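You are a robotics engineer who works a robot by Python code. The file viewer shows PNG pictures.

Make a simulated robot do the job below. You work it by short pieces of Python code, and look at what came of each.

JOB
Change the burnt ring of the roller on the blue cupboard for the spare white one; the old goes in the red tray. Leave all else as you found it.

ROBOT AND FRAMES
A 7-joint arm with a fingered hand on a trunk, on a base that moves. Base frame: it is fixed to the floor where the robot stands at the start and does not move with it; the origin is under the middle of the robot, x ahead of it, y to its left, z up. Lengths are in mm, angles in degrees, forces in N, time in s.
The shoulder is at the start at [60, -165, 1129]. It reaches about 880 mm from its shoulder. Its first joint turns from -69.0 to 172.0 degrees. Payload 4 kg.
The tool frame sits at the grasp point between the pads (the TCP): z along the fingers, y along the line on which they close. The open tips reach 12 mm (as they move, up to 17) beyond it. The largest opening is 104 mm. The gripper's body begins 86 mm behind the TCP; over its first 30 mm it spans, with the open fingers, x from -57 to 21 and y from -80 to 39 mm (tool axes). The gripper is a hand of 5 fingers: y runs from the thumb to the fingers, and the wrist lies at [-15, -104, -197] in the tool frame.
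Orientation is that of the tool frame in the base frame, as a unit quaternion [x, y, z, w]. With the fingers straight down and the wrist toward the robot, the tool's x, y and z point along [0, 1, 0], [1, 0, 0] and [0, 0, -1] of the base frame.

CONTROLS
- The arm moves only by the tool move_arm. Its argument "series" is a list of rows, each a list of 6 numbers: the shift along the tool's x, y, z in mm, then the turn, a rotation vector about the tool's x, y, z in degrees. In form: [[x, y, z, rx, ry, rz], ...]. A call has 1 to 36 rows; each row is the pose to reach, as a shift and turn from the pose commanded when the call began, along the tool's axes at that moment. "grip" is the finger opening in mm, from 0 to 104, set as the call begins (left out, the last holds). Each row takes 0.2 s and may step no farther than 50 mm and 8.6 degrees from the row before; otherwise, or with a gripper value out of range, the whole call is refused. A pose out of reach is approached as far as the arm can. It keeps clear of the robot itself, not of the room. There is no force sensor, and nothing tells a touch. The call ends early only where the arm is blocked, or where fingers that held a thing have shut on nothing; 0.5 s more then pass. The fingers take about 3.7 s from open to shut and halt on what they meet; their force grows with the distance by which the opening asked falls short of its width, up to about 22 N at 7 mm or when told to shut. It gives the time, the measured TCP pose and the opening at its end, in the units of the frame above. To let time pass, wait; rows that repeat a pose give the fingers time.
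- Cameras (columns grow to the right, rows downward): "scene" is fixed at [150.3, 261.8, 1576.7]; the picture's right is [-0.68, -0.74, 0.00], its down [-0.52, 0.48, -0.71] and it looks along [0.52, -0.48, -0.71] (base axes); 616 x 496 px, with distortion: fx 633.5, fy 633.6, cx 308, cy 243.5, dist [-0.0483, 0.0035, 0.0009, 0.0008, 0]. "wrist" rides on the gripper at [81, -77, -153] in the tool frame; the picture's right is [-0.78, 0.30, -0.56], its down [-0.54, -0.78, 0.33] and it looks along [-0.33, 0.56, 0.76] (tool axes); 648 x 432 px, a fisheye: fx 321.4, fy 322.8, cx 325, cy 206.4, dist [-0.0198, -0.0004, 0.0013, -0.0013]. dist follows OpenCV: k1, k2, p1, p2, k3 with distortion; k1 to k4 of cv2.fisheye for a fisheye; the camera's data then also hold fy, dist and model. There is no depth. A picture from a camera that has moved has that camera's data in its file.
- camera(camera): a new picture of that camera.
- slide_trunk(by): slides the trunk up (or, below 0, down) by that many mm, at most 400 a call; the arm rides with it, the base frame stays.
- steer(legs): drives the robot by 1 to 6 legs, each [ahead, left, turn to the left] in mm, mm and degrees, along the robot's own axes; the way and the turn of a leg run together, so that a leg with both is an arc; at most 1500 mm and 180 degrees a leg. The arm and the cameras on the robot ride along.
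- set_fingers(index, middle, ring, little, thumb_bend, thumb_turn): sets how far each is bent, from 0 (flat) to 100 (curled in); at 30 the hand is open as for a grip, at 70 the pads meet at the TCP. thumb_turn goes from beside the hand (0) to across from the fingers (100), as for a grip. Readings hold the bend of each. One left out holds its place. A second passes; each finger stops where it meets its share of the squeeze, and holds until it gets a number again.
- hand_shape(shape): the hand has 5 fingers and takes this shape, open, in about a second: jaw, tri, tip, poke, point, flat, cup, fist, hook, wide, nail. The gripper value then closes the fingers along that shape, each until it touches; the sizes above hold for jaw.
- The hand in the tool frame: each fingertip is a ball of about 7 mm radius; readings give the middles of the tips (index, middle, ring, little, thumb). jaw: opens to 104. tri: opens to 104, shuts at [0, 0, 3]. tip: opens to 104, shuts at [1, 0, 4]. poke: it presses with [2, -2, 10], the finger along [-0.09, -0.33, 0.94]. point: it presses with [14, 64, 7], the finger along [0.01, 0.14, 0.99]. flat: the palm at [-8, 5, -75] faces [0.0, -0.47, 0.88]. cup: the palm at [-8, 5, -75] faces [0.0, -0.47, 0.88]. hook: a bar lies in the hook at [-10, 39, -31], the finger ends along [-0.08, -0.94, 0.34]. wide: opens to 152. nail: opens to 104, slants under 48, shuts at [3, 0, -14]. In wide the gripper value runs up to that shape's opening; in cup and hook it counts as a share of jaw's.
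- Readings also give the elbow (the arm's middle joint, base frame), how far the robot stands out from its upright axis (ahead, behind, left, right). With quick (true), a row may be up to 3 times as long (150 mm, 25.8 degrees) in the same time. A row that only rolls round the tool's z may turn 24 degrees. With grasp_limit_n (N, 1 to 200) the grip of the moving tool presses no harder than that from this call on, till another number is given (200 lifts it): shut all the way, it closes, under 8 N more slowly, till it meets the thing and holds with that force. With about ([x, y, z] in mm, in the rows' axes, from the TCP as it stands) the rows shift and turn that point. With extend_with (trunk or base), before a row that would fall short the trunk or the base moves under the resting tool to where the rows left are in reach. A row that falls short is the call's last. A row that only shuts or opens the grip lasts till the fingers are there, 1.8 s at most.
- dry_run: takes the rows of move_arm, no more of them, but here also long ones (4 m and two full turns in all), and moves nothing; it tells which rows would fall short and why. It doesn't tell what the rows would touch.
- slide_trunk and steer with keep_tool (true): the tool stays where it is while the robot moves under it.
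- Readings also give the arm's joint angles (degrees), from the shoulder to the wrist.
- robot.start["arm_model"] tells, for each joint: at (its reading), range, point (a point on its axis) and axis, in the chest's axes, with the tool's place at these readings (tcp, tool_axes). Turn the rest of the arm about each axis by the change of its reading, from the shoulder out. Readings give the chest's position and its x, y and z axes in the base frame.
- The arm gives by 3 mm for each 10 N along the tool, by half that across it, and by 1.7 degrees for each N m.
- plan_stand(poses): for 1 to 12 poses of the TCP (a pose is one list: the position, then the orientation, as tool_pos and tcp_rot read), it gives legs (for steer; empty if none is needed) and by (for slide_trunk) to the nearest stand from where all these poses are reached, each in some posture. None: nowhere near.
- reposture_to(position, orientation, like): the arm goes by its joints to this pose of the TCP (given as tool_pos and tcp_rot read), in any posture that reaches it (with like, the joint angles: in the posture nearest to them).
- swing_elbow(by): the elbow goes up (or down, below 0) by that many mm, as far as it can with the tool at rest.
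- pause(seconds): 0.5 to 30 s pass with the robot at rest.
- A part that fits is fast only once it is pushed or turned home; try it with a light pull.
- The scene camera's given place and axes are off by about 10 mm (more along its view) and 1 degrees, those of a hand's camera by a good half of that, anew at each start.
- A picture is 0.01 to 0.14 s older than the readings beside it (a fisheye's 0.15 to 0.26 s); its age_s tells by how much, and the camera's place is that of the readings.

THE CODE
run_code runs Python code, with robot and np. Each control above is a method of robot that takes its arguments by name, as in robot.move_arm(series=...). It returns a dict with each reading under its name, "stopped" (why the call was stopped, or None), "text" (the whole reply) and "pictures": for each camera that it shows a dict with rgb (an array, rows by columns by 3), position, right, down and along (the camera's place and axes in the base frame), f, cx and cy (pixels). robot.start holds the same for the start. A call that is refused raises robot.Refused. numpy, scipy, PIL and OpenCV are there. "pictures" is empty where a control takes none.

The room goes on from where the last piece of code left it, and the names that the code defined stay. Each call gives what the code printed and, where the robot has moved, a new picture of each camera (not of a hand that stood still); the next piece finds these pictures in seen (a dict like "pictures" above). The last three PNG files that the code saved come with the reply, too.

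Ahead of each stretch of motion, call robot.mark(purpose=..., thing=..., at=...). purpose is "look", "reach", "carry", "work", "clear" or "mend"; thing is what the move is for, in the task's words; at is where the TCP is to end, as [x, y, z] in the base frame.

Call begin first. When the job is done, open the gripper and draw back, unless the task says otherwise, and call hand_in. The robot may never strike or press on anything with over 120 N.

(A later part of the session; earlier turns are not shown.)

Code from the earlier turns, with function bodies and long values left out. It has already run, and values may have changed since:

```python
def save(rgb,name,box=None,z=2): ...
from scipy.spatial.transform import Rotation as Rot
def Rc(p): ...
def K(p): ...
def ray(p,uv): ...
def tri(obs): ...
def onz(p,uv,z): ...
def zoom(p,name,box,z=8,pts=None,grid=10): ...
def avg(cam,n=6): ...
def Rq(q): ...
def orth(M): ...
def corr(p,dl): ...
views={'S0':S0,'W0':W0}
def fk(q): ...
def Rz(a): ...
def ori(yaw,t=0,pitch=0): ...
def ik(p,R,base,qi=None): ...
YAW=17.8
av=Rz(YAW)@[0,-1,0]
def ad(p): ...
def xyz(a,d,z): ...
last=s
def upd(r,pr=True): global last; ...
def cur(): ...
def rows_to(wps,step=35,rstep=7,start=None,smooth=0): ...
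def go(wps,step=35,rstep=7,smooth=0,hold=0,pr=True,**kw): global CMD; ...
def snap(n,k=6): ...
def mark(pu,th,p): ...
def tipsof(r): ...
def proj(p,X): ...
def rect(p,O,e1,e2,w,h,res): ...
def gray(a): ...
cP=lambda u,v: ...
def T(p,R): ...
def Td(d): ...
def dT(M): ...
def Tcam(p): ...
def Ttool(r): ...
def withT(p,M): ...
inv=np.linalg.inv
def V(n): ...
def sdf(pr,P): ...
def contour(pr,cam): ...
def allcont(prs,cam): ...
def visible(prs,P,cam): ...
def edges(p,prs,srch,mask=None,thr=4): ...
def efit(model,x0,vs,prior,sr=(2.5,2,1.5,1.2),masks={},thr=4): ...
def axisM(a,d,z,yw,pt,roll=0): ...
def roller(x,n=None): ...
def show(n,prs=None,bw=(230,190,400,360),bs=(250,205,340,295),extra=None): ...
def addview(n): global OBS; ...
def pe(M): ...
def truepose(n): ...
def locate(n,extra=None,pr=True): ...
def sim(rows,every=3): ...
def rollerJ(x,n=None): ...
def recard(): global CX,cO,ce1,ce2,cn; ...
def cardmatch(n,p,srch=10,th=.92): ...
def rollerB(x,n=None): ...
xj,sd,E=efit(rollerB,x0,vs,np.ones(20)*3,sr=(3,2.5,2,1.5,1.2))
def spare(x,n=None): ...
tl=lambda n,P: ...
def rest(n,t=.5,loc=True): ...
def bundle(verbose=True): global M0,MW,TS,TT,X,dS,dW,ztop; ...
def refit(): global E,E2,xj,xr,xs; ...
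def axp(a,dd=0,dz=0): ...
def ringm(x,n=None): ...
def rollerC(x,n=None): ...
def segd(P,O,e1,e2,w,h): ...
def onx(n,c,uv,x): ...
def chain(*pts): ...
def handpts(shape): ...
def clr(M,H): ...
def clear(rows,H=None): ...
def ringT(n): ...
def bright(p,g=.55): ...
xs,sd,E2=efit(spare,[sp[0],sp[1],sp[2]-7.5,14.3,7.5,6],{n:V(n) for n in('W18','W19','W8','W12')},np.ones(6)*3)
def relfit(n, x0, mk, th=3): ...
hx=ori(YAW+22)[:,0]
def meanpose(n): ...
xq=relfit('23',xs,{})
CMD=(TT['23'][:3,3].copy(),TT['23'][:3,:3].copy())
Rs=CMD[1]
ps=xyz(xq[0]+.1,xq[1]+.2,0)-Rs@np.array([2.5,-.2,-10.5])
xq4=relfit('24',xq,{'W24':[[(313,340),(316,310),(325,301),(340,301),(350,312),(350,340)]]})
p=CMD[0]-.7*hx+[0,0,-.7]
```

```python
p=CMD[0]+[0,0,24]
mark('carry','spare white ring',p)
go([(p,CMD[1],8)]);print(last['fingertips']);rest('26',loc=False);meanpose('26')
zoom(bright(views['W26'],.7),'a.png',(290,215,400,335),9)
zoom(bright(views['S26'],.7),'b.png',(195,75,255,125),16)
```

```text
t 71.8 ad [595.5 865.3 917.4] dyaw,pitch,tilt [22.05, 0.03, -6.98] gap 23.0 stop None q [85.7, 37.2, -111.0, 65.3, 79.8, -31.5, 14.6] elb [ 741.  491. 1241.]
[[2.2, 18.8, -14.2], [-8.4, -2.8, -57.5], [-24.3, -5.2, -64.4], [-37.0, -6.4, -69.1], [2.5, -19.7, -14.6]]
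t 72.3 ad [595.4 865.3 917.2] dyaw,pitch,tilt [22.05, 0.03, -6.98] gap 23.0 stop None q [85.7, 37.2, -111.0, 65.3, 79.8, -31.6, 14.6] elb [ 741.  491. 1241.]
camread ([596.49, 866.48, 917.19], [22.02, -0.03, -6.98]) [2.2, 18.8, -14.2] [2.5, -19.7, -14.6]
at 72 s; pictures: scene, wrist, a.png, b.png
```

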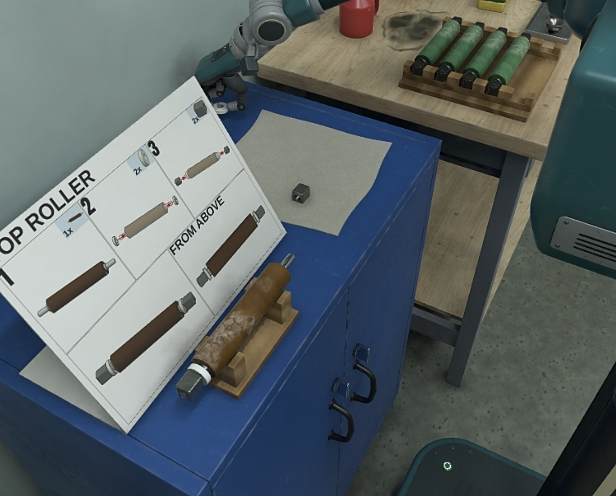

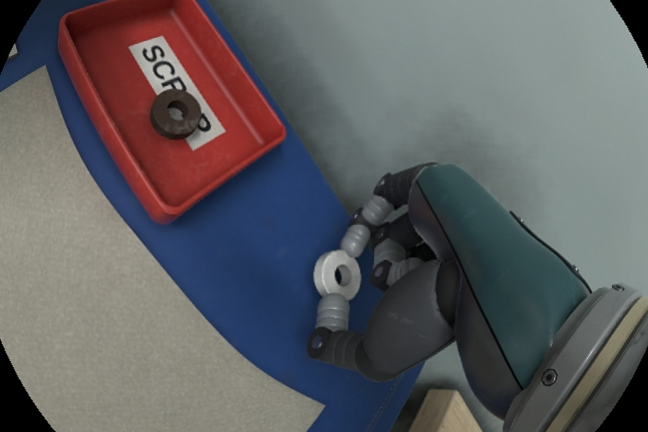

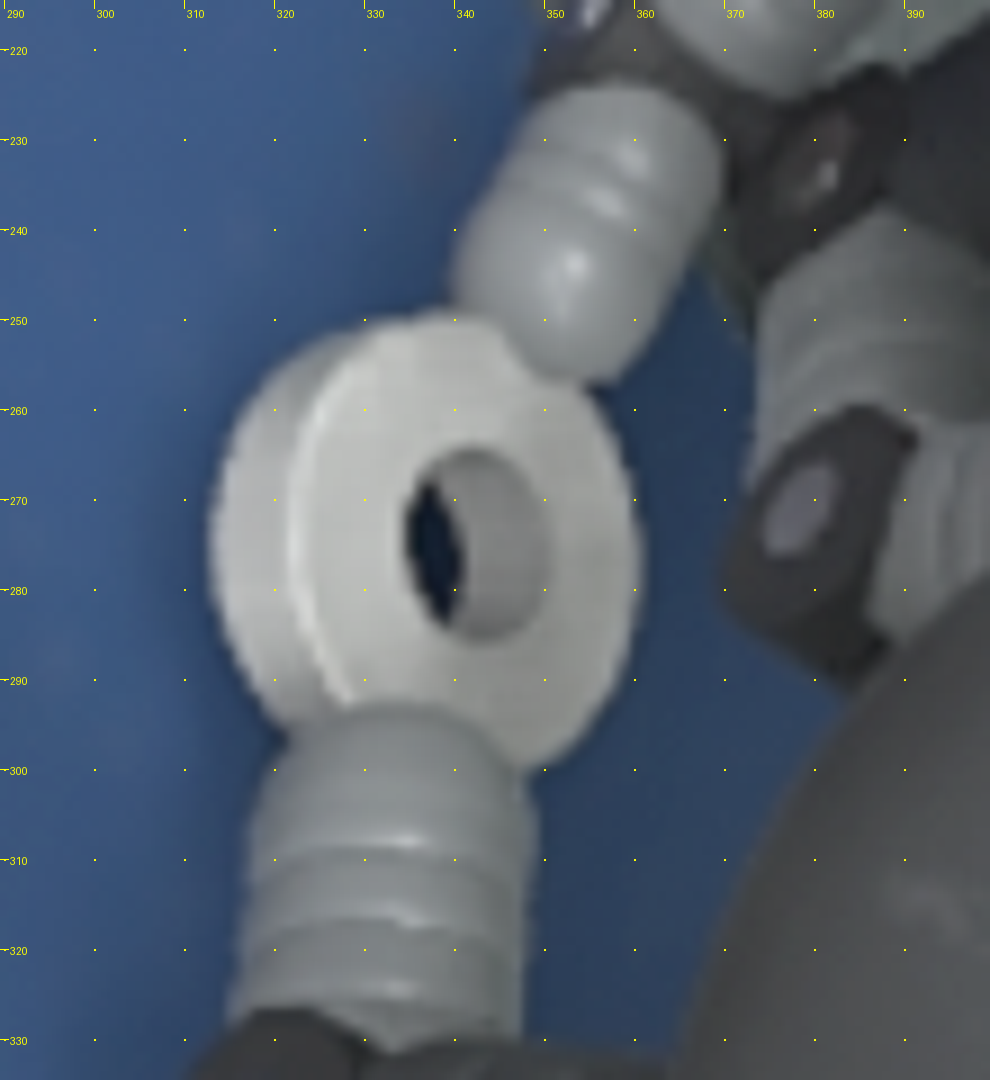

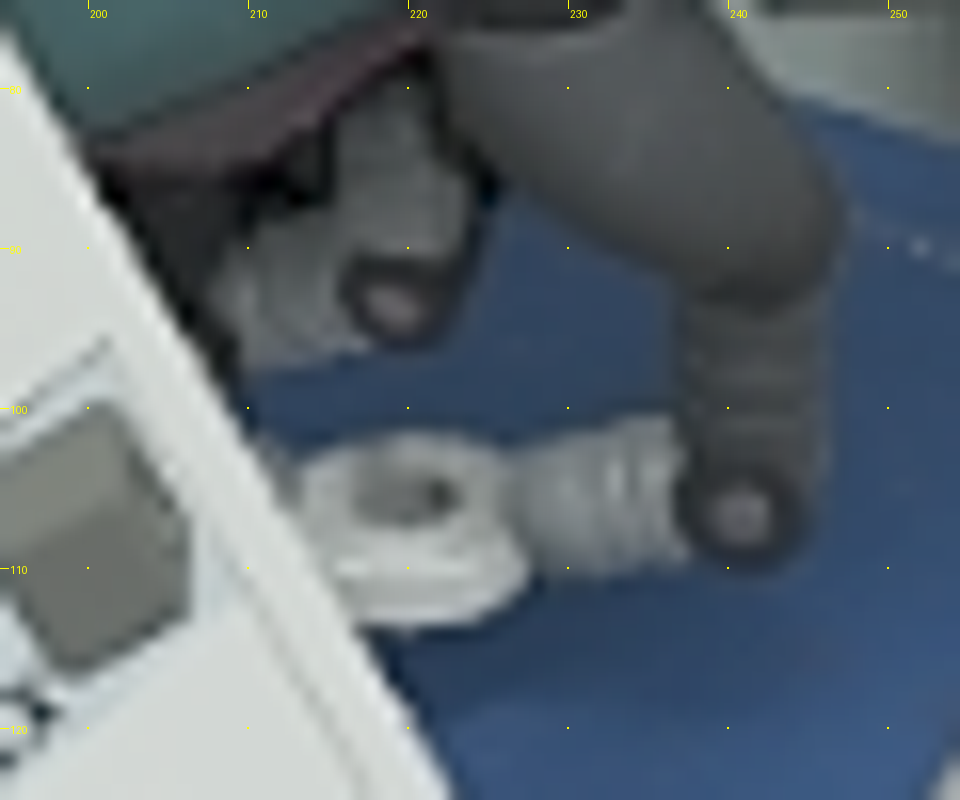

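```python
mkN=[[(313,335),(318,296),(326,290),(341,290),(351,300),(351,335)],[(337,235),(338,251),(347,258),(356,260),(364,252),(364,235)]]
def inhand(n,x0,scene=False,mkS=None,extraW=[]):
    vs={'W'+n:V('W'+n)};mk={'W'+n:mkN+extraW}
    if scene: vs['S'+n]=V('S'+n);mk['S'+n]=mkS
    x,sd,E=efit(ringT(n),np.r_[x0[:5],14.33,7.37,5.97],vs,np.array([2,2,2,10,10,.02,.05,.05]),sr=(2.5,2,1.5,1.2),masks=mk,thr=3)
    print(n,'inhand',x.round(2).tolist(),sd.round(2).tolist());return x,E
xh,Eh=inhand('25',[2,-.5,-10.5,7,0]);xh,Eh=inhand('26',[2,-.5,-10.5,5,0])
zoom(views['W26'],'a.png',(300,235,375,315),12,Eh['W26'][4])
def Tring(x): return T(x[:3],Rot.from_euler('YX',[x[3],x[4]],degrees=True).as_matrix())
def tcp_for(a,x,dd=0,dz=0,roll=0,mis=0):
    Rr=ori(YAW+xj[2],90-mis)@Rz(roll);M=T(axp(a,dd,dz),Rr)@inv(Tring(x));return M[:3,3],M[:3,:3]
def handN():
    f=chain((2,19,-14,7),(4,34,-20,8),(8,47,-40,9),(11,28,-76,11))+chain((-9,-4,-57,7),(-9,0,-37,8),(-10,28,-29,9),(-9,30,-76,11))
    f+=chain((-25,-7,-60,7),(-26,2,-38,8),(-27,27,-34,9),(-28,26,-78,11))+chain((-36,-8,-62,7),(-39,-2,-42,8),(-42,20,-44,9),(-47,18,-82,11))
    f+=chain((2,-20,-14.6,8),(2,-42,-16,9),(2,-45,-51,11),(5,-15,-92,15))
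    for x in(10,-15,-44): f+=chain((x,22,-82,14),(x*.85-2,-40,-115,16))
    f+=[(81,-77,-153,24),(50,-75,-160,15),(-15,-104,-197,55),(-15,-65,-145,38)]
    return np.array(f,float)
for ro in(-10,-5,0,5,10):
    p,R=tcp_for(279,xh,roll=ro);M=T(p,R);H=handN();P=H[:,:3]@R.T+p;i=(P[:,2]-H[:,3]).argmin()
    print(ro,pe(M),clr(M,H).round(1),H[i],'wrist',ad(P[-2]))
```

```text
25 inhand [2.77, -1.47, -11.23, 6.93, 0.38, 14.33, 7.37, 5.99] [0.37, 0.33, 0.64, 0.64, 0.6, 0.02, 0.05, 0.04]
26 inhand [2.61, -1.12, -10.14, 5.9, -1.33, 14.33, 7.37, 5.98] [0.35, 0.32, 0.61, 0.57, 0.63, 0.02, 0.05, 0.04]
-10 ([269.16, 539.92, 955.97], [1.28, -10.0, 83.87]) [ 21.   -2.9  18.  -11.2 331.1  93.7] [ -15. -104. -197.   55.] wrist [468.9 440.9 944. ]
-5 ([269.16, 539.61, 955.85], [1.26, -5.0, 83.98]) [ 22.4  -2.9  18.2  -2.7 329.8  95.3] [ -15. -104. -197.   55.] wrist [468.9 439.9 952.5]
0 ([269.16, 539.3, 955.76], [1.26, 0.0, 84.1]) [ 24.2  -2.9  18.    5.9 328.9  96.8] [ -15. -104. -197.   55.] wrist [468.9 439.6 961.1]
5 ([269.16, 538.98, 955.69], [1.26, 5.0, 84.22]) [ 26.6  -2.9  17.7   4.2 328.3  98.3] [-44.  22. -82.  14.] wrist [468.9 440.2 969.7]
10 ([269.16, 538.65, 955.66], [1.28, 10.0, 84.34]) [ 26.1  -2.9  17.5   2.5 328.1 100. ] [-44.  22. -82.  14.] wrist [468.9 441.4 978.2]
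at 72 s; pictures: a.png
```

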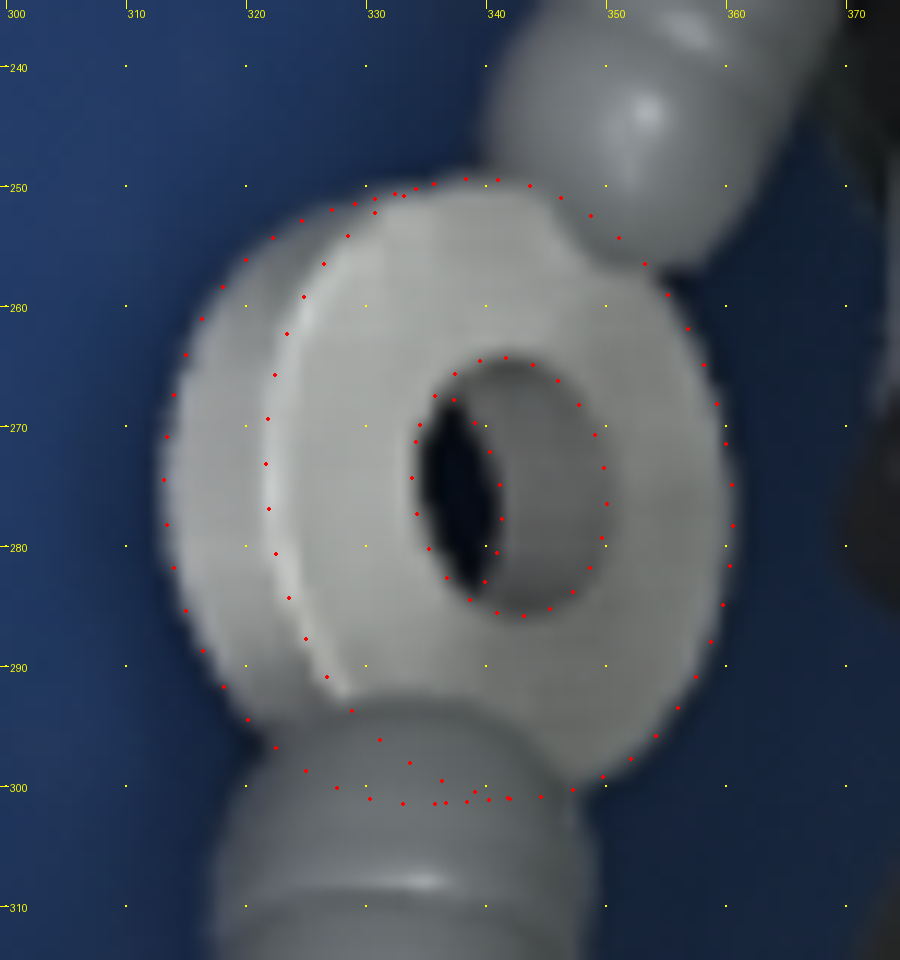

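```python
CMD=(TT['26'][:3,3].copy(),TT['26'][:3,:3].copy())
pp,Rp=tcp_for(325,xh,roll=-2)
wp=[(xyz(575,800,945),ori(YAW+18,0),28),(xyz(510,650,972),ori(YAW+8,20),30),(xyz(430,555,985),ori(YAW+2,48),30),(pp+xyz(35,0,22),ori(YAW+1,76),25),(pp+xyz(0,0,6),Rp,12)]
rows=rows_to(wp,rstep=6,smooth=1);m=clear(rows,handN());sim(rows,2);print(robot.dry_run(series=rows)['text'])
print(robot.dry_run(series=rows+rows_to([tcp_for(285,xh,roll=-2)])[-1:])['text'])
b=last['chest position']
for a in(325,285):
    q,e,pt=ik(*tcp_for(a,xh,roll=-2),(b[0],b[1],17.6,b[2]),np.array([30,45,-75,125,-30,-35,150.]));print(q.round(),e,ad(pt[3]))
```

```text
card [128, 120, 113, 112, 114, 122, 132, 130, 114, 98, 84, 75, 69, 65, 59, 54, 49, 46, 43, 39, 35, 29]
roller [297, 289, 279, 269, 260, 252, 247, 233, 213, 194, 175, 158, 142, 126, 110, 94, 78, 63, 50, 39, 29, 23]
cradle [315, 309, 301, 295, 288, 284, 281, 268, 251, 235, 218, 203, 186, 171, 155, 139, 123, 107, 94, 82, 72, 64]
top [30, 39, 48, 55, 60, 65, 70, 74, 78, 81, 83, 80, 76, 70, 63, 55, 48, 40, 33, 26, 16, 8]
wall [26, 46, 70, 95, 121, 147, 173, 198, 222, 243, 262, 282, 300, 312, 318, 321, 325, 327, 329, 329, 329, 329]
block [167, 166, 164, 140, 116, 95, 78, 67, 60, 58, 55, 57, 54, 54, 51, 51, 46, 44, 46, 49, 54, 58]
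0 [  87.   40. -112.   71.   77.  -32.   20.] elb [ 752.  482. 1247.] wr [ 621.  748. 1124.]
2 [  90.   46. -112.   84.   71.  -35.   33.] elb [ 783.  457. 1261.] wr [ 618.  705. 1142.]
4 [  90.   53. -111.   98.   64.  -36.   47.] elb [ 810.  428. 1262.] wr [ 613.  654. 1150.]
6 [  89.   59. -109.  110.   57.  -37.   61.] elb [ 832.  399. 1258.] wr [ 607.  602. 1153.]
8 [  85.   64. -107.  120.   50.  -37.   74.] elb [ 848.  371. 1249.] wr [ 600.  550. 1152.]
10 [  78.   68. -103.  127.   39.  -31.   89.] elb [ 859.  348. 1233.] wr [ 598.  508. 1136.]
12 [ 65.  70. -96. 133.  21. -27. 109.] elb [ 863.  328. 1209.] wr [ 590.  467. 1114.]
14 [ 48.  68. -86. 132.   1. -21. 128.] elb [ 857.  319. 1171.] wr [ 578.  447. 1081.]
16 [ 29.  61. -71. 128. -17. -15. 143.] elb [ 839.  300. 1113.] wr [ 559.  440. 1040.]
18 [ 13.  52. -57. 123. -28.  -8. 149.] elb [ 807.  269. 1053.] wr [ 537.  435. 1002.]
20 [  5.  44. -51. 118. -33.  -1. 148.] elb [ 773.  245. 1014.] wr [519. 436. 973.]
21 [  4.  41. -49. 117. -34.   0. 147.] elb [ 762.  239. 1004.] wr [512. 436. 965.]
every row is in reach
fingertips at the last pose, as now bent (base frame): [[634.0, -143.0, 966.0], [627.0, -192.0, 959.0], [629.0, -200.0, 943.0], [630.0, -206.0, 932.0], [597.0, -157.0, 965.0]]
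every row is in reach
fingertips at the last pose, as now bent (base frame): [[621.0, -105.0, 960.0], [615.0, -153.0, 953.0], [617.0, -162.0, 937.0], [618.0, -168.0, 926.0], [585.0, -118.0, 959.0]]
[  7.  43. -53. 115.  55.   4.  60.] 0.005728617552898116 [ 769.6  251.9 1012.4]
[  3.  33. -48. 114.  51.  -4.  58.] 0.007230214811294032 [723.5 237.4 977.3]
at 72 s; pictures: scene, wrist
```

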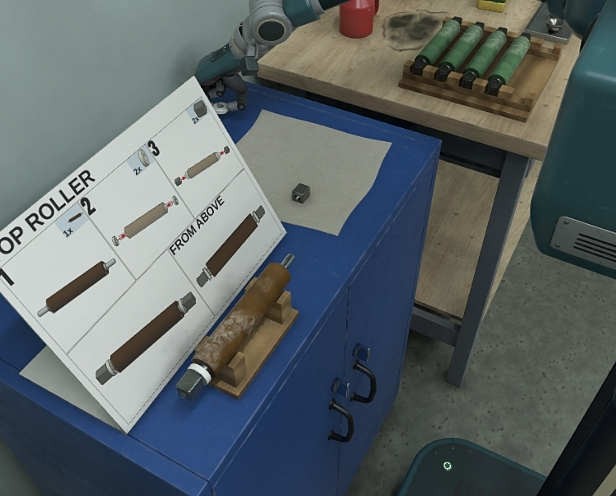

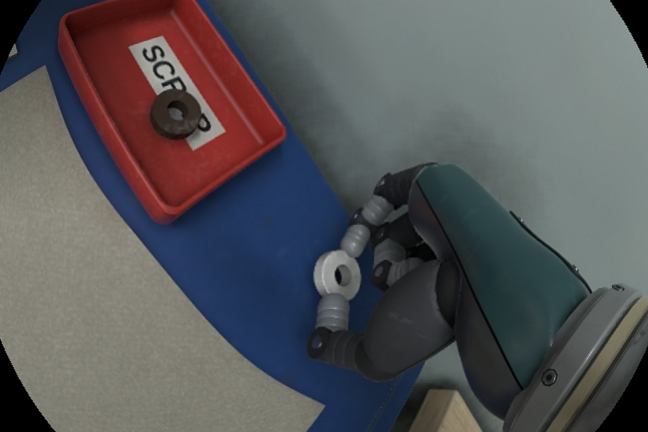

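```python
wp[-1]=(pp+xyz(0,0,8),Rp,12)
mark('carry','spare white ring',tcp_for(288,xh,roll=-2)[0])
go(wp,rstep=6,smooth=1);print(last['fingertips']);rest('27')
xh,Eh=inhand('27',xh)
show('27',rollerC([0,0,0,0,0,9,275])+ringT('27')(xh),bw=(250,210,400,340),bs=(265,205,345,285))
```

```text
t 77.0 ad [317.1 539.8 963.3] dyaw,pitch,tilt [1.37, -1.98, 84.15] gap 23.0 stop None q [4.3, 41.8, -49.1, 116.7, -26.5, 0.9, 140.8] elb [ 766.  241. 1008.]
[[2.0, 18.2, -13.7], [-8.4, -2.8, -57.5], [-24.3, -5.2, -64.4], [-37.0, -6.4, -69.1], [2.5, -19.7, -14.6]]
t 77.5 ad [317.3 539.6 963.4] dyaw,pitch,tilt [1.44, -1.8, 84.11] gap 23.3 stop None q [4.3, 41.9, -49.2, 116.8, -26.5, 0.7, 140.7] elb [ 766.  241. 1008.]
loc 27 24 ([317.32, 539.19, 963.88], [1.38, -1.91, 84.05]) cmd ([315.16, 539.36, 963.79], [1.26, -2.0, 84.05]) rms 0.38
camread ([317.19, 538.92, 963.3], [1.42, -1.93, 84.05]) [2.6, 19.5, -13.8] [2.1, -20.4, -14.7]
27 inhand [2.16, -0.43, -6.14, -0.07, -8.98, 14.33, 8.36, 6.33] [0.56, 0.5, 1.01, 0.83, 0.69, 0.02, 0.32, 0.06]
at 78 s; pictures: scene, wrist, a.png, b.png
```

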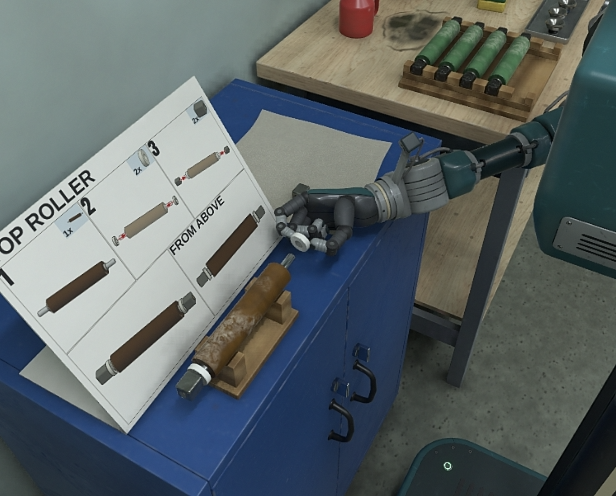

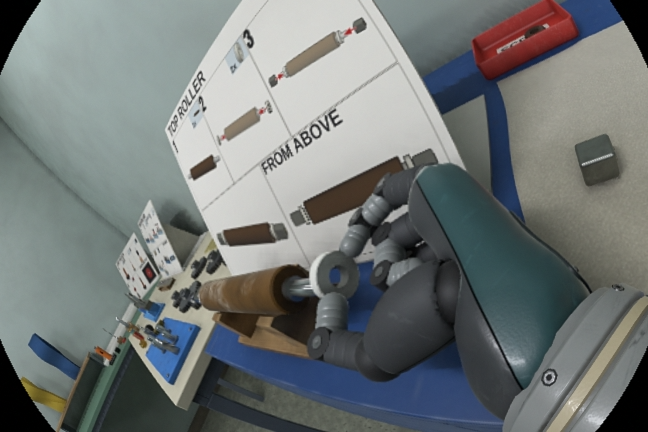

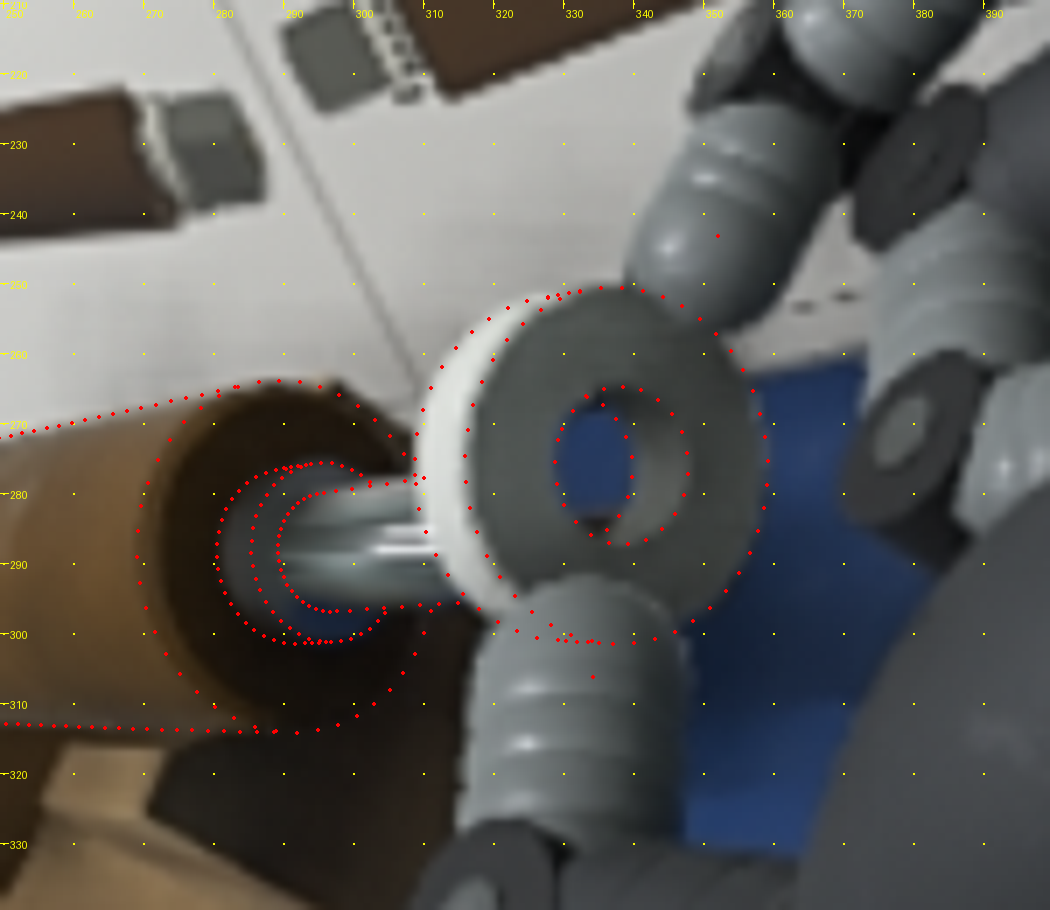

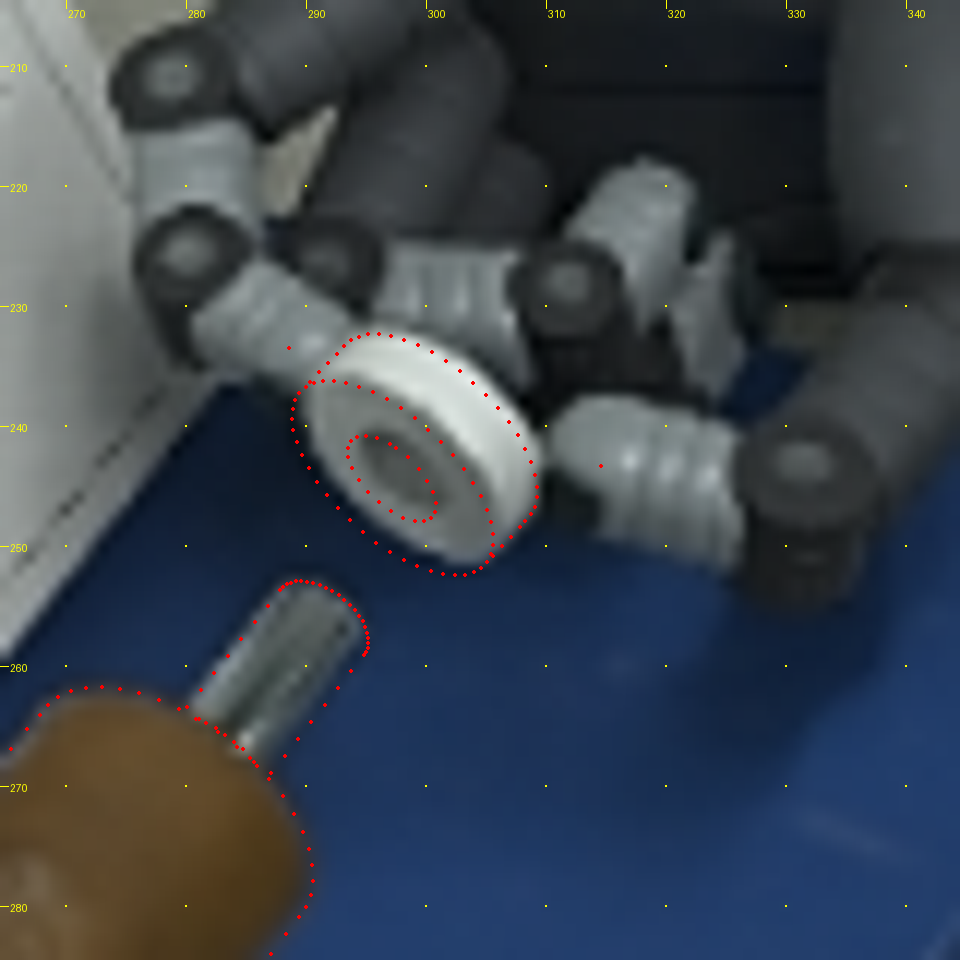

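```python
def inhand(n,x0,scene=True,mkS=[],extraW=[],pri=(.05,.3,.2),pr=True):
    vs={'W'+n:V('W'+n)};mk={'W'+n:[mkN[0]]+extraW}
    if scene: vs['S'+n]=V('S'+n);mk['S'+n]=mkS
    f=ringT(n);occ=[dict(p,occ=1) for p in rollerC([0,0,0,0,0,9,275])[3:]+rollerC([0,0,0,0,0,9,275])[:1]]
    x,sd,E=efit(lambda x,_:f(x)+occ,np.r_[x0[:5],14.25,7.5,6.15],vs,np.array([2,2,2,10,10,*pri]),sr=(2,1.5,1.2,1.2),masks=mk,thr=3)
    M=TT[n]@Tring(x);c=ad(M[:3,3]);z=ad(M[:3,2])
    if pr: print(n,'inhand',x.round(2).tolist(),sd.round(2).tolist(),'\n   centre a',c[0].round(2),'off d,z',(c-ad(axp(c[0])))[1:].round(2).tolist(),'lead dir d,z deg',np.degrees(z[1:]).round(1))
    return x,E
for sc in(False,True):
    xh2,Eh=inhand('27',xh,sc)
xh2,Eh=inhand('27',xh2,True,pri=(.3,.5,.3))
zoom(views['W27'],'a.png',(295,235,375,315),12,Eh['W27'][4])
zoom(views['S27'],'b.png',(275,222,325,272),20,Eh['S27'][4])
xc,sd,Ec=efit(lambda x,n:rollerC(x)+[dict(ringT('27')(xh2)[0],occ=1)],[0,0,0,0,0,9,275],{n:V(n) for n in('W27','S27')},np.ones(7)*2);print(xc.round(2).tolist())
```

```text
27 inhand [2.25, -0.48, -6.27, -0.55, -9.15, 14.24, 8.51, 6.32] [0.52, 0.46, 0.92, 0.76, 0.68, 0.05, 0.3, 0.06] 
   centre a 323.33 off d,z [0.43, 7.35] lead dir d,z deg [ 8.  -6.1]
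27 inhand [2.89, -1.13, -7.38, -1.37, -8.22, 14.06, 8.26, 6.2] [0.06, 0.06, 0.07, 0.38, 0.44, 0.05, 0.15, 0.05] 
   centre a 324.39 off d,z [-0.22, 8.08] lead dir d,z deg [ 7.1 -7. ]
27 inhand [2.89, -1.14, -7.41, -1.46, -8.25, 14.04, 8.28, 6.21] [0.06, 0.06, 0.07, 0.37, 0.44, 0.05, 0.15, 0.05] 
   centre a 324.42 off d,z [-0.23, 8.09] lead dir d,z deg [ 7.1 -7. ]
[-0.15, 0.27, -0.19, 0.12, -0.05, 8.87, 274.79]
at 78 s; pictures: a.png, b.png
```

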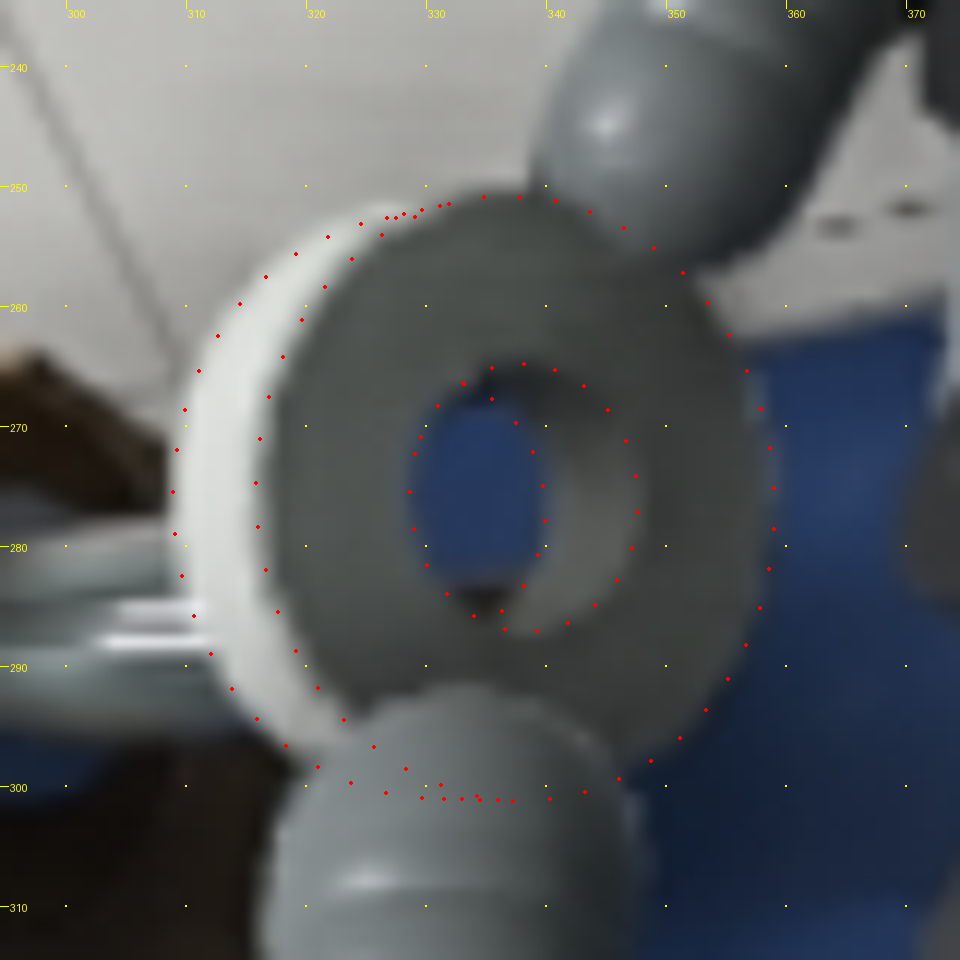

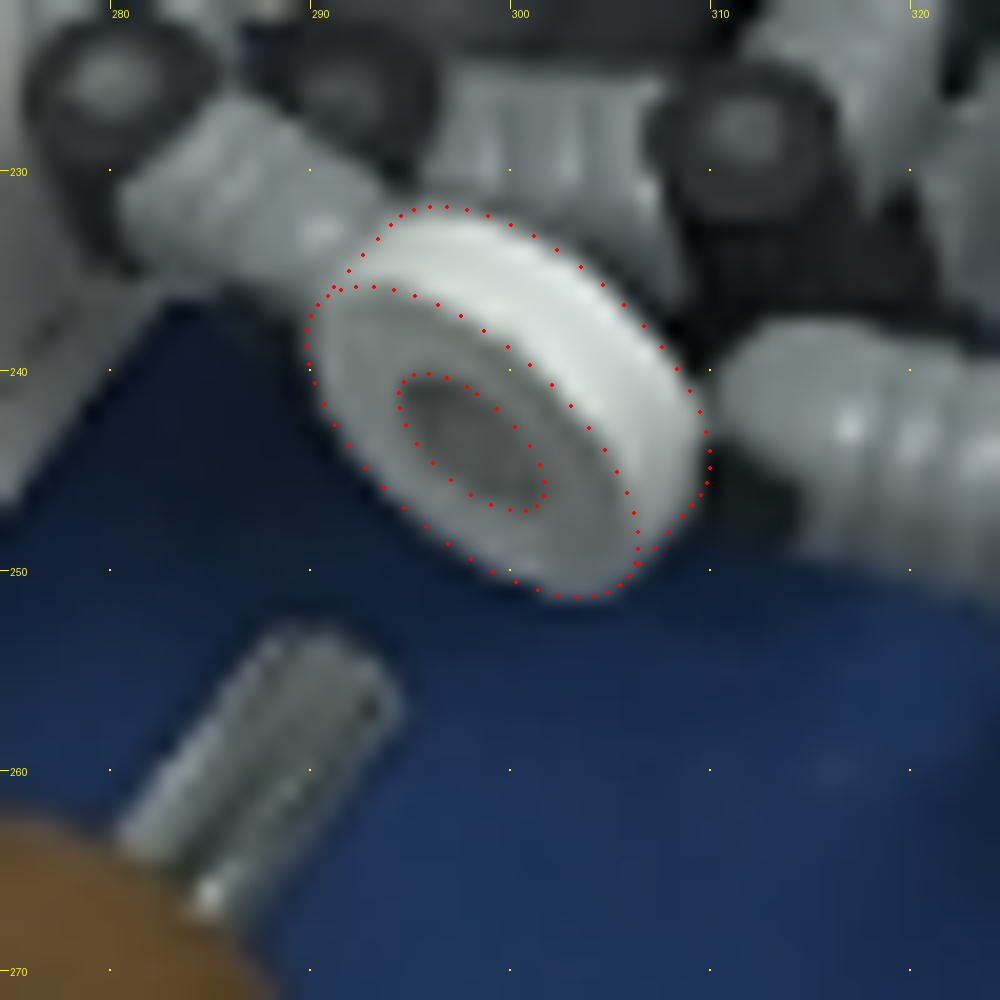

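```python
xh=xh2
CMD=(TT['27'][:3,3].copy(),TT['27'][:3,:3].copy())
p,R=tcp_for(308.7,xh,dd=.25,dz=.1,roll=0,mis=7.1);print(pe(T(p,R)),clr(T(p,R),handN()),clr(T(p-20*av,R),handN()))
wp=[(p+4*av,R,5),(p,R,2.5)]
dr=robot.dry_run(series=rows_to(wp+[(p-22*av,R,5)],rstep=2.5))['text'];print(dr)
if dr.startswith('every'):
    mark('carry','spare white ring',p-20*av)
    go(wp,rstep=2.5);rest('28')
    xh,Eh=inhand('28',xh,pri=(.1,.3,.2))
    show('28',rollerC(xc)+ringT('28')(xh),bw=(290,230,390,320),bs=(265,220,325,280))
```

```text
([301.52, 538.66, 955.88], [8.11, 1.02, 84.43]) [ 16.7  11.   47.7   5.5 325.1  66.5] [ 16.3   3.6  27.8   5.5 325.1  81.6]
every row is in reach
fingertips at the last pose, as now bent (base frame): [[622.0, -104.0, 958.0], [622.0, -153.0, 953.0], [623.0, -162.0, 937.0], [625.0, -168.0, 925.0], [588.0, -122.0, 959.0]]
t 79.3 ad [301.4 539.3 956. ] dyaw,pitch,tilt [8.09, 0.81, 84.42] gap 23.3 stop None q [14.4, 43.0, -58.4, 112.7, -23.2, 4.2, 144.2] elb [ 768.  283. 1020.]
t 79.8 ad [301.5 539.3 955.9] dyaw,pitch,tilt [8.09, 0.81, 84.42] gap 23.3 stop None q [14.4, 43.1, -58.4, 112.7, -23.2, 4.2, 144.2] elb [ 768.  283. 1020.]
loc 28 22 ([301.01, 539.6, 955.77], [7.98, 0.79, 84.39]) cmd ([301.52, 538.66, 955.88], [8.11, 1.02, 84.43]) rms 0.61
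camread ([302.8, 539.81, 954.63], [7.89, 0.76, 84.37]) [2.6, 19.5, -13.8] [2.1, -20.4, -14.7]
28 inhand [2.64, -0.79, -7.46, -0.89, -7.13, 14.15, 8.27, 6.16] [0.07, 0.07, 0.1, 0.44, 0.51, 0.06, 0.16, 0.06] 
   centre a 308.21 off d,z [1.51, -0.26] lead dir d,z deg [-0.9 -6.5]
at 80 s; pictures: scene, wrist, a.png, b.png
```

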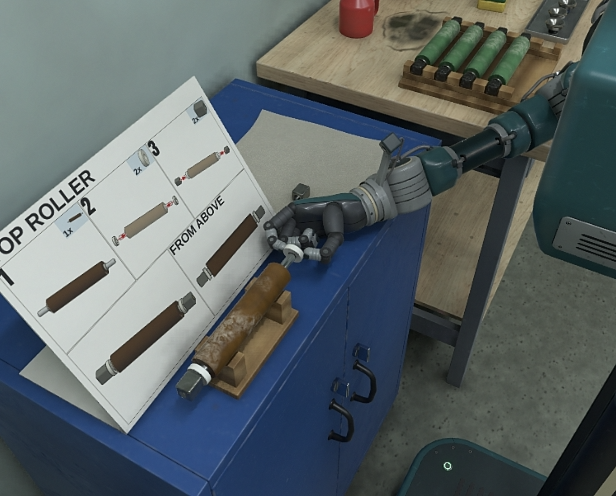

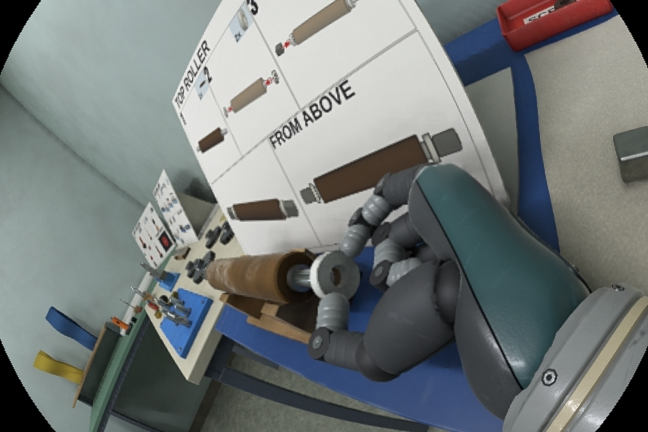

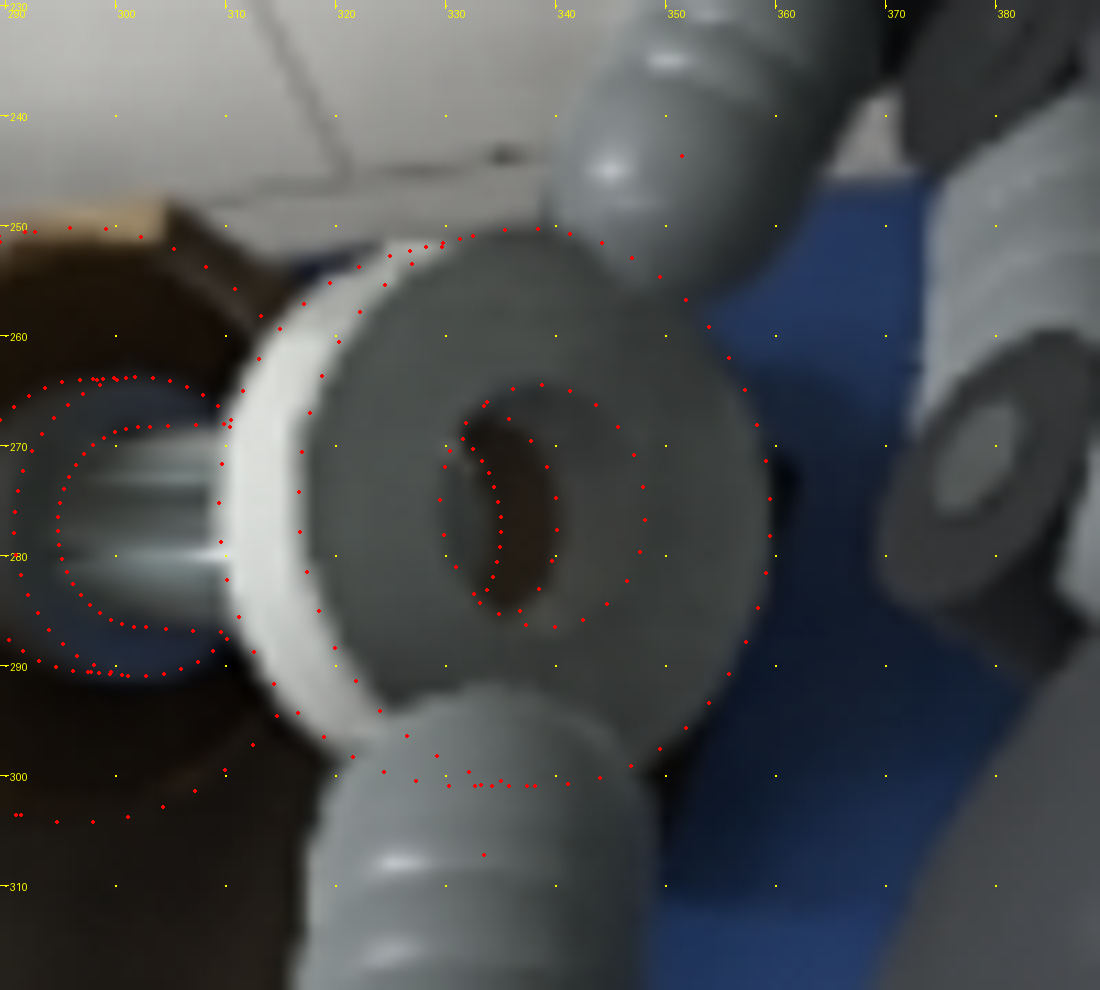

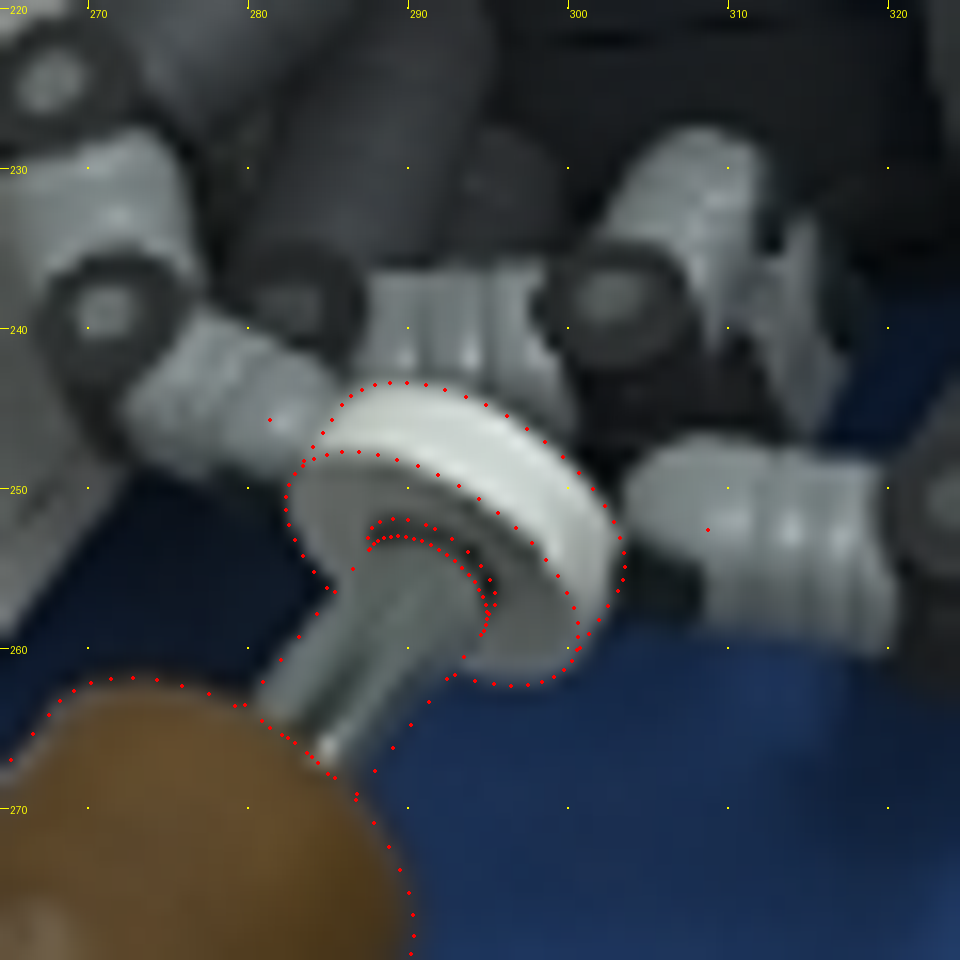

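```python
xc,sd,Ec=efit(lambda x,n:rollerC(x)+[dict(ringT('28')(xh)[0],occ=1)],[0,0,0,0,0,9,275],{n:V(n) for n in('W28','S28')},np.ones(7)*2);print(xc.round(2).tolist())
p=CMD[0]+xyz(-2,-1.2,.4)
mark('work','spare white ring',p-18*av)
go([(p,CMD[1])],step=1.3);rest('29')
xh,Eh=inhand('29',xh,pri=(.1,.3,.2))
show('29',rollerC(xc)+ringT('29')(xh),bw=(290,230,390,320),bs=(265,220,325,280))
```

```text
[-0.38, 0.03, -0.17, 0.07, -0.13, 8.9, 274.94]
t 80.4 ad [298.4 538.7 954.6] dyaw,pitch,tilt [8.09, 0.81, 84.42] gap 23.3 stop None q [14.4, 42.8, -58.6, 112.7, -23.2, 3.9, 144.1] elb [ 765.  285. 1019.]
t 80.9 ad [298.3 538.6 954.8] dyaw,pitch,tilt [8.09, 0.81, 84.42] gap 23.3 stop None q [14.4, 42.8, -58.6, 112.7, -23.2, 3.9, 144.1] elb [ 765.  285. 1019.]
loc 29 23 ([298.95, 539.06, 955.32], [7.97, 0.75, 84.43]) cmd ([299.52, 537.46, 956.28], [8.11, 1.02, 84.43]) rms 0.67
camread ([299.93, 539.0, 953.85], [8.0, 0.76, 84.42]) [2.6, 19.5, -13.8] [2.1, -20.4, -14.7]
29 inhand [2.75, -0.92, -7.69, -0.9, -7.24, 14.13, 8.23, 6.15] [0.07, 0.07, 0.1, 0.48, 0.54, 0.06, 0.17, 0.06] 
   centre a 306.39 off d,z [0.87, -0.57] lead dir d,z deg [-0.8 -6.5]
at 81 s; pictures: scene, wrist, a.png, b.png
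```

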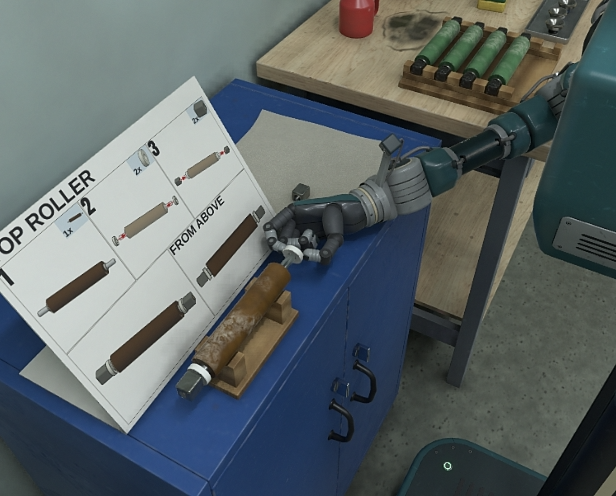

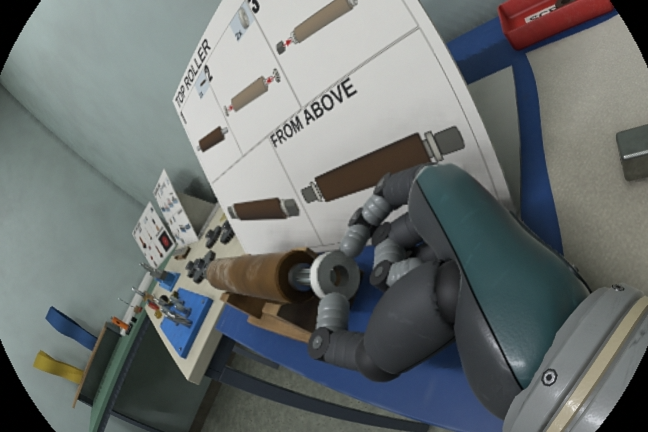

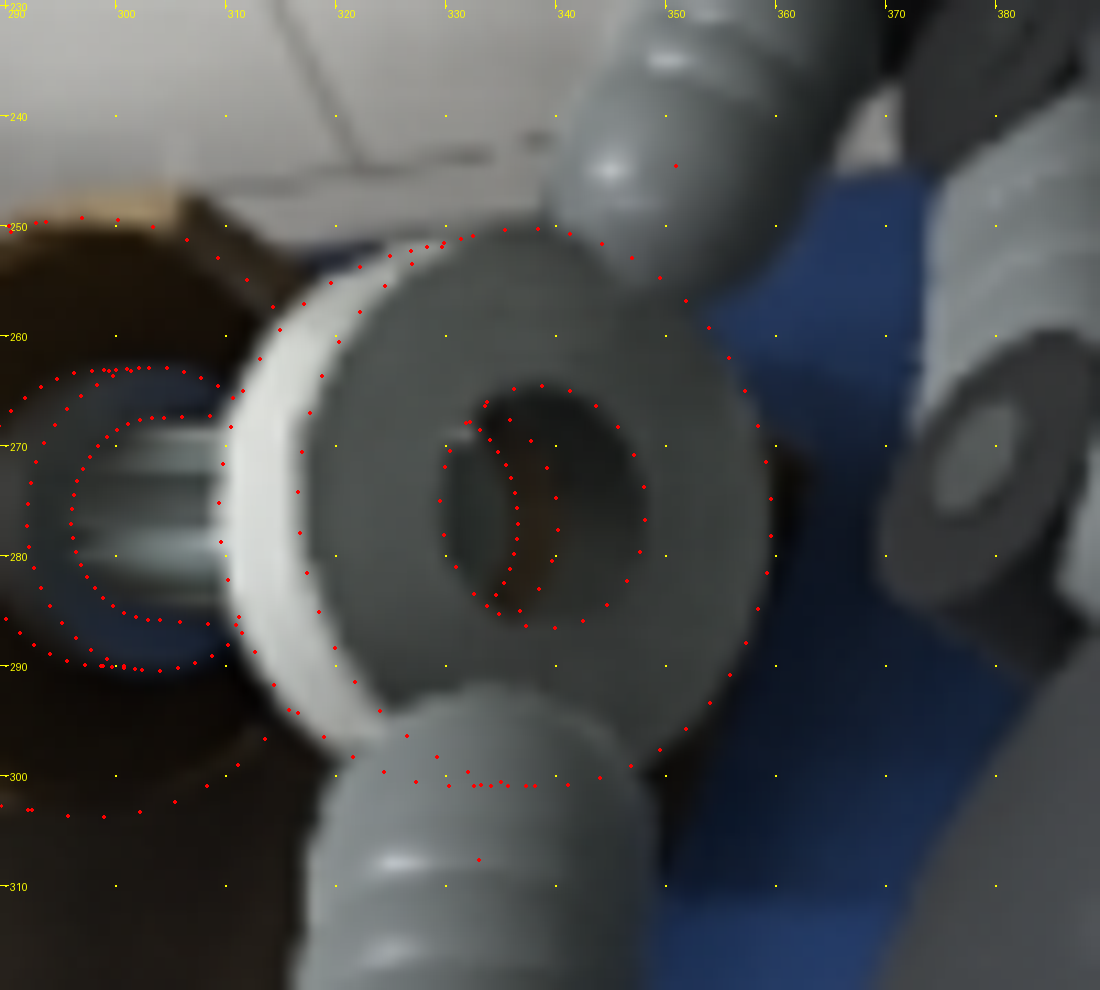

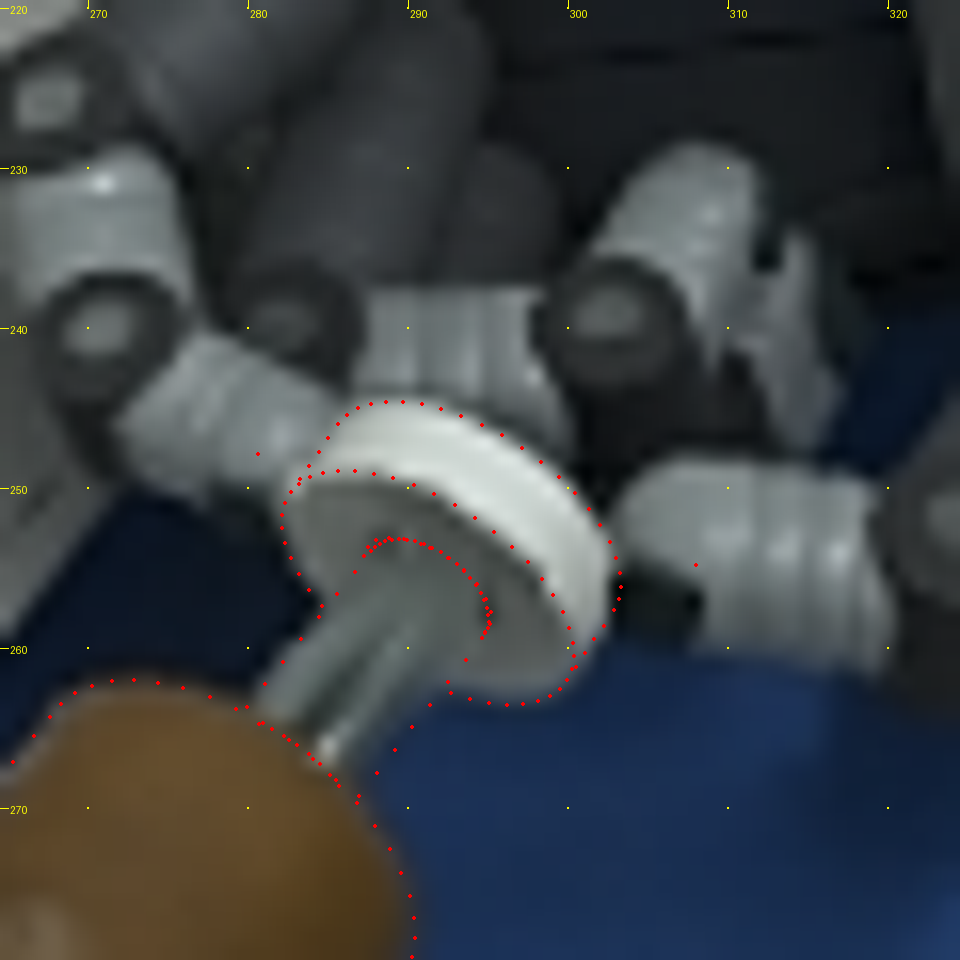

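```python
p1=CMD[0]+xyz(-.3,-.5,1.0);p=p1+xyz(-8,0,0)
mark('work','spare white ring',p-10*av)
go([(p1,CMD[1],1.2),(p,CMD[1],1.3)]);rest('30')
xh,Eh=inhand('30',xh,pri=(.1,.3,.2))
show('30',rollerC(xc)+ringT('30')(xh),bw=(290,230,390,320),bs=(265,220,325,280))
```

```text
t 82.8 ad [292.6 537.8 956.7] dyaw,pitch,tilt [8.09, 0.81, 84.42] gap 23.9 stop None q [15.2, 42.1, -59.6, 112.9, -23.1, 2.6, 143.9] elb [ 766.  288. 1015.]
t 83.3 ad [292.5 537.8 956.7] dyaw,pitch,tilt [8.09, 0.81, 84.42] gap 23.9 stop None q [15.2, 42.0, -59.6, 112.9, -23.1, 2.6, 143.9] elb [ 766.  288. 1015.]
loc 30 23 ([292.01, 538.24, 956.98], [7.96, 0.81, 84.42]) cmd ([291.22, 536.96, 957.28], [8.11, 1.02, 84.43]) rms 0.69
camread ([293.23, 538.05, 954.95], [7.93, 0.8, 84.44]) [2.6, 19.5, -13.8] [0.9, -20.4, -15.3]
30 inhand [2.01, -0.86, -7.76, -2.64, -7.61, 14.12, 8.26, 6.24] [0.07, 0.07, 0.1, 0.46, 0.53, 0.06, 0.17, 0.05] 
   centre a 299.57 off d,z [0.1, 0.35] lead dir d,z deg [-0.4 -8.2]
at 83 s; pictures: scene, wrist, a.png, b.png
```

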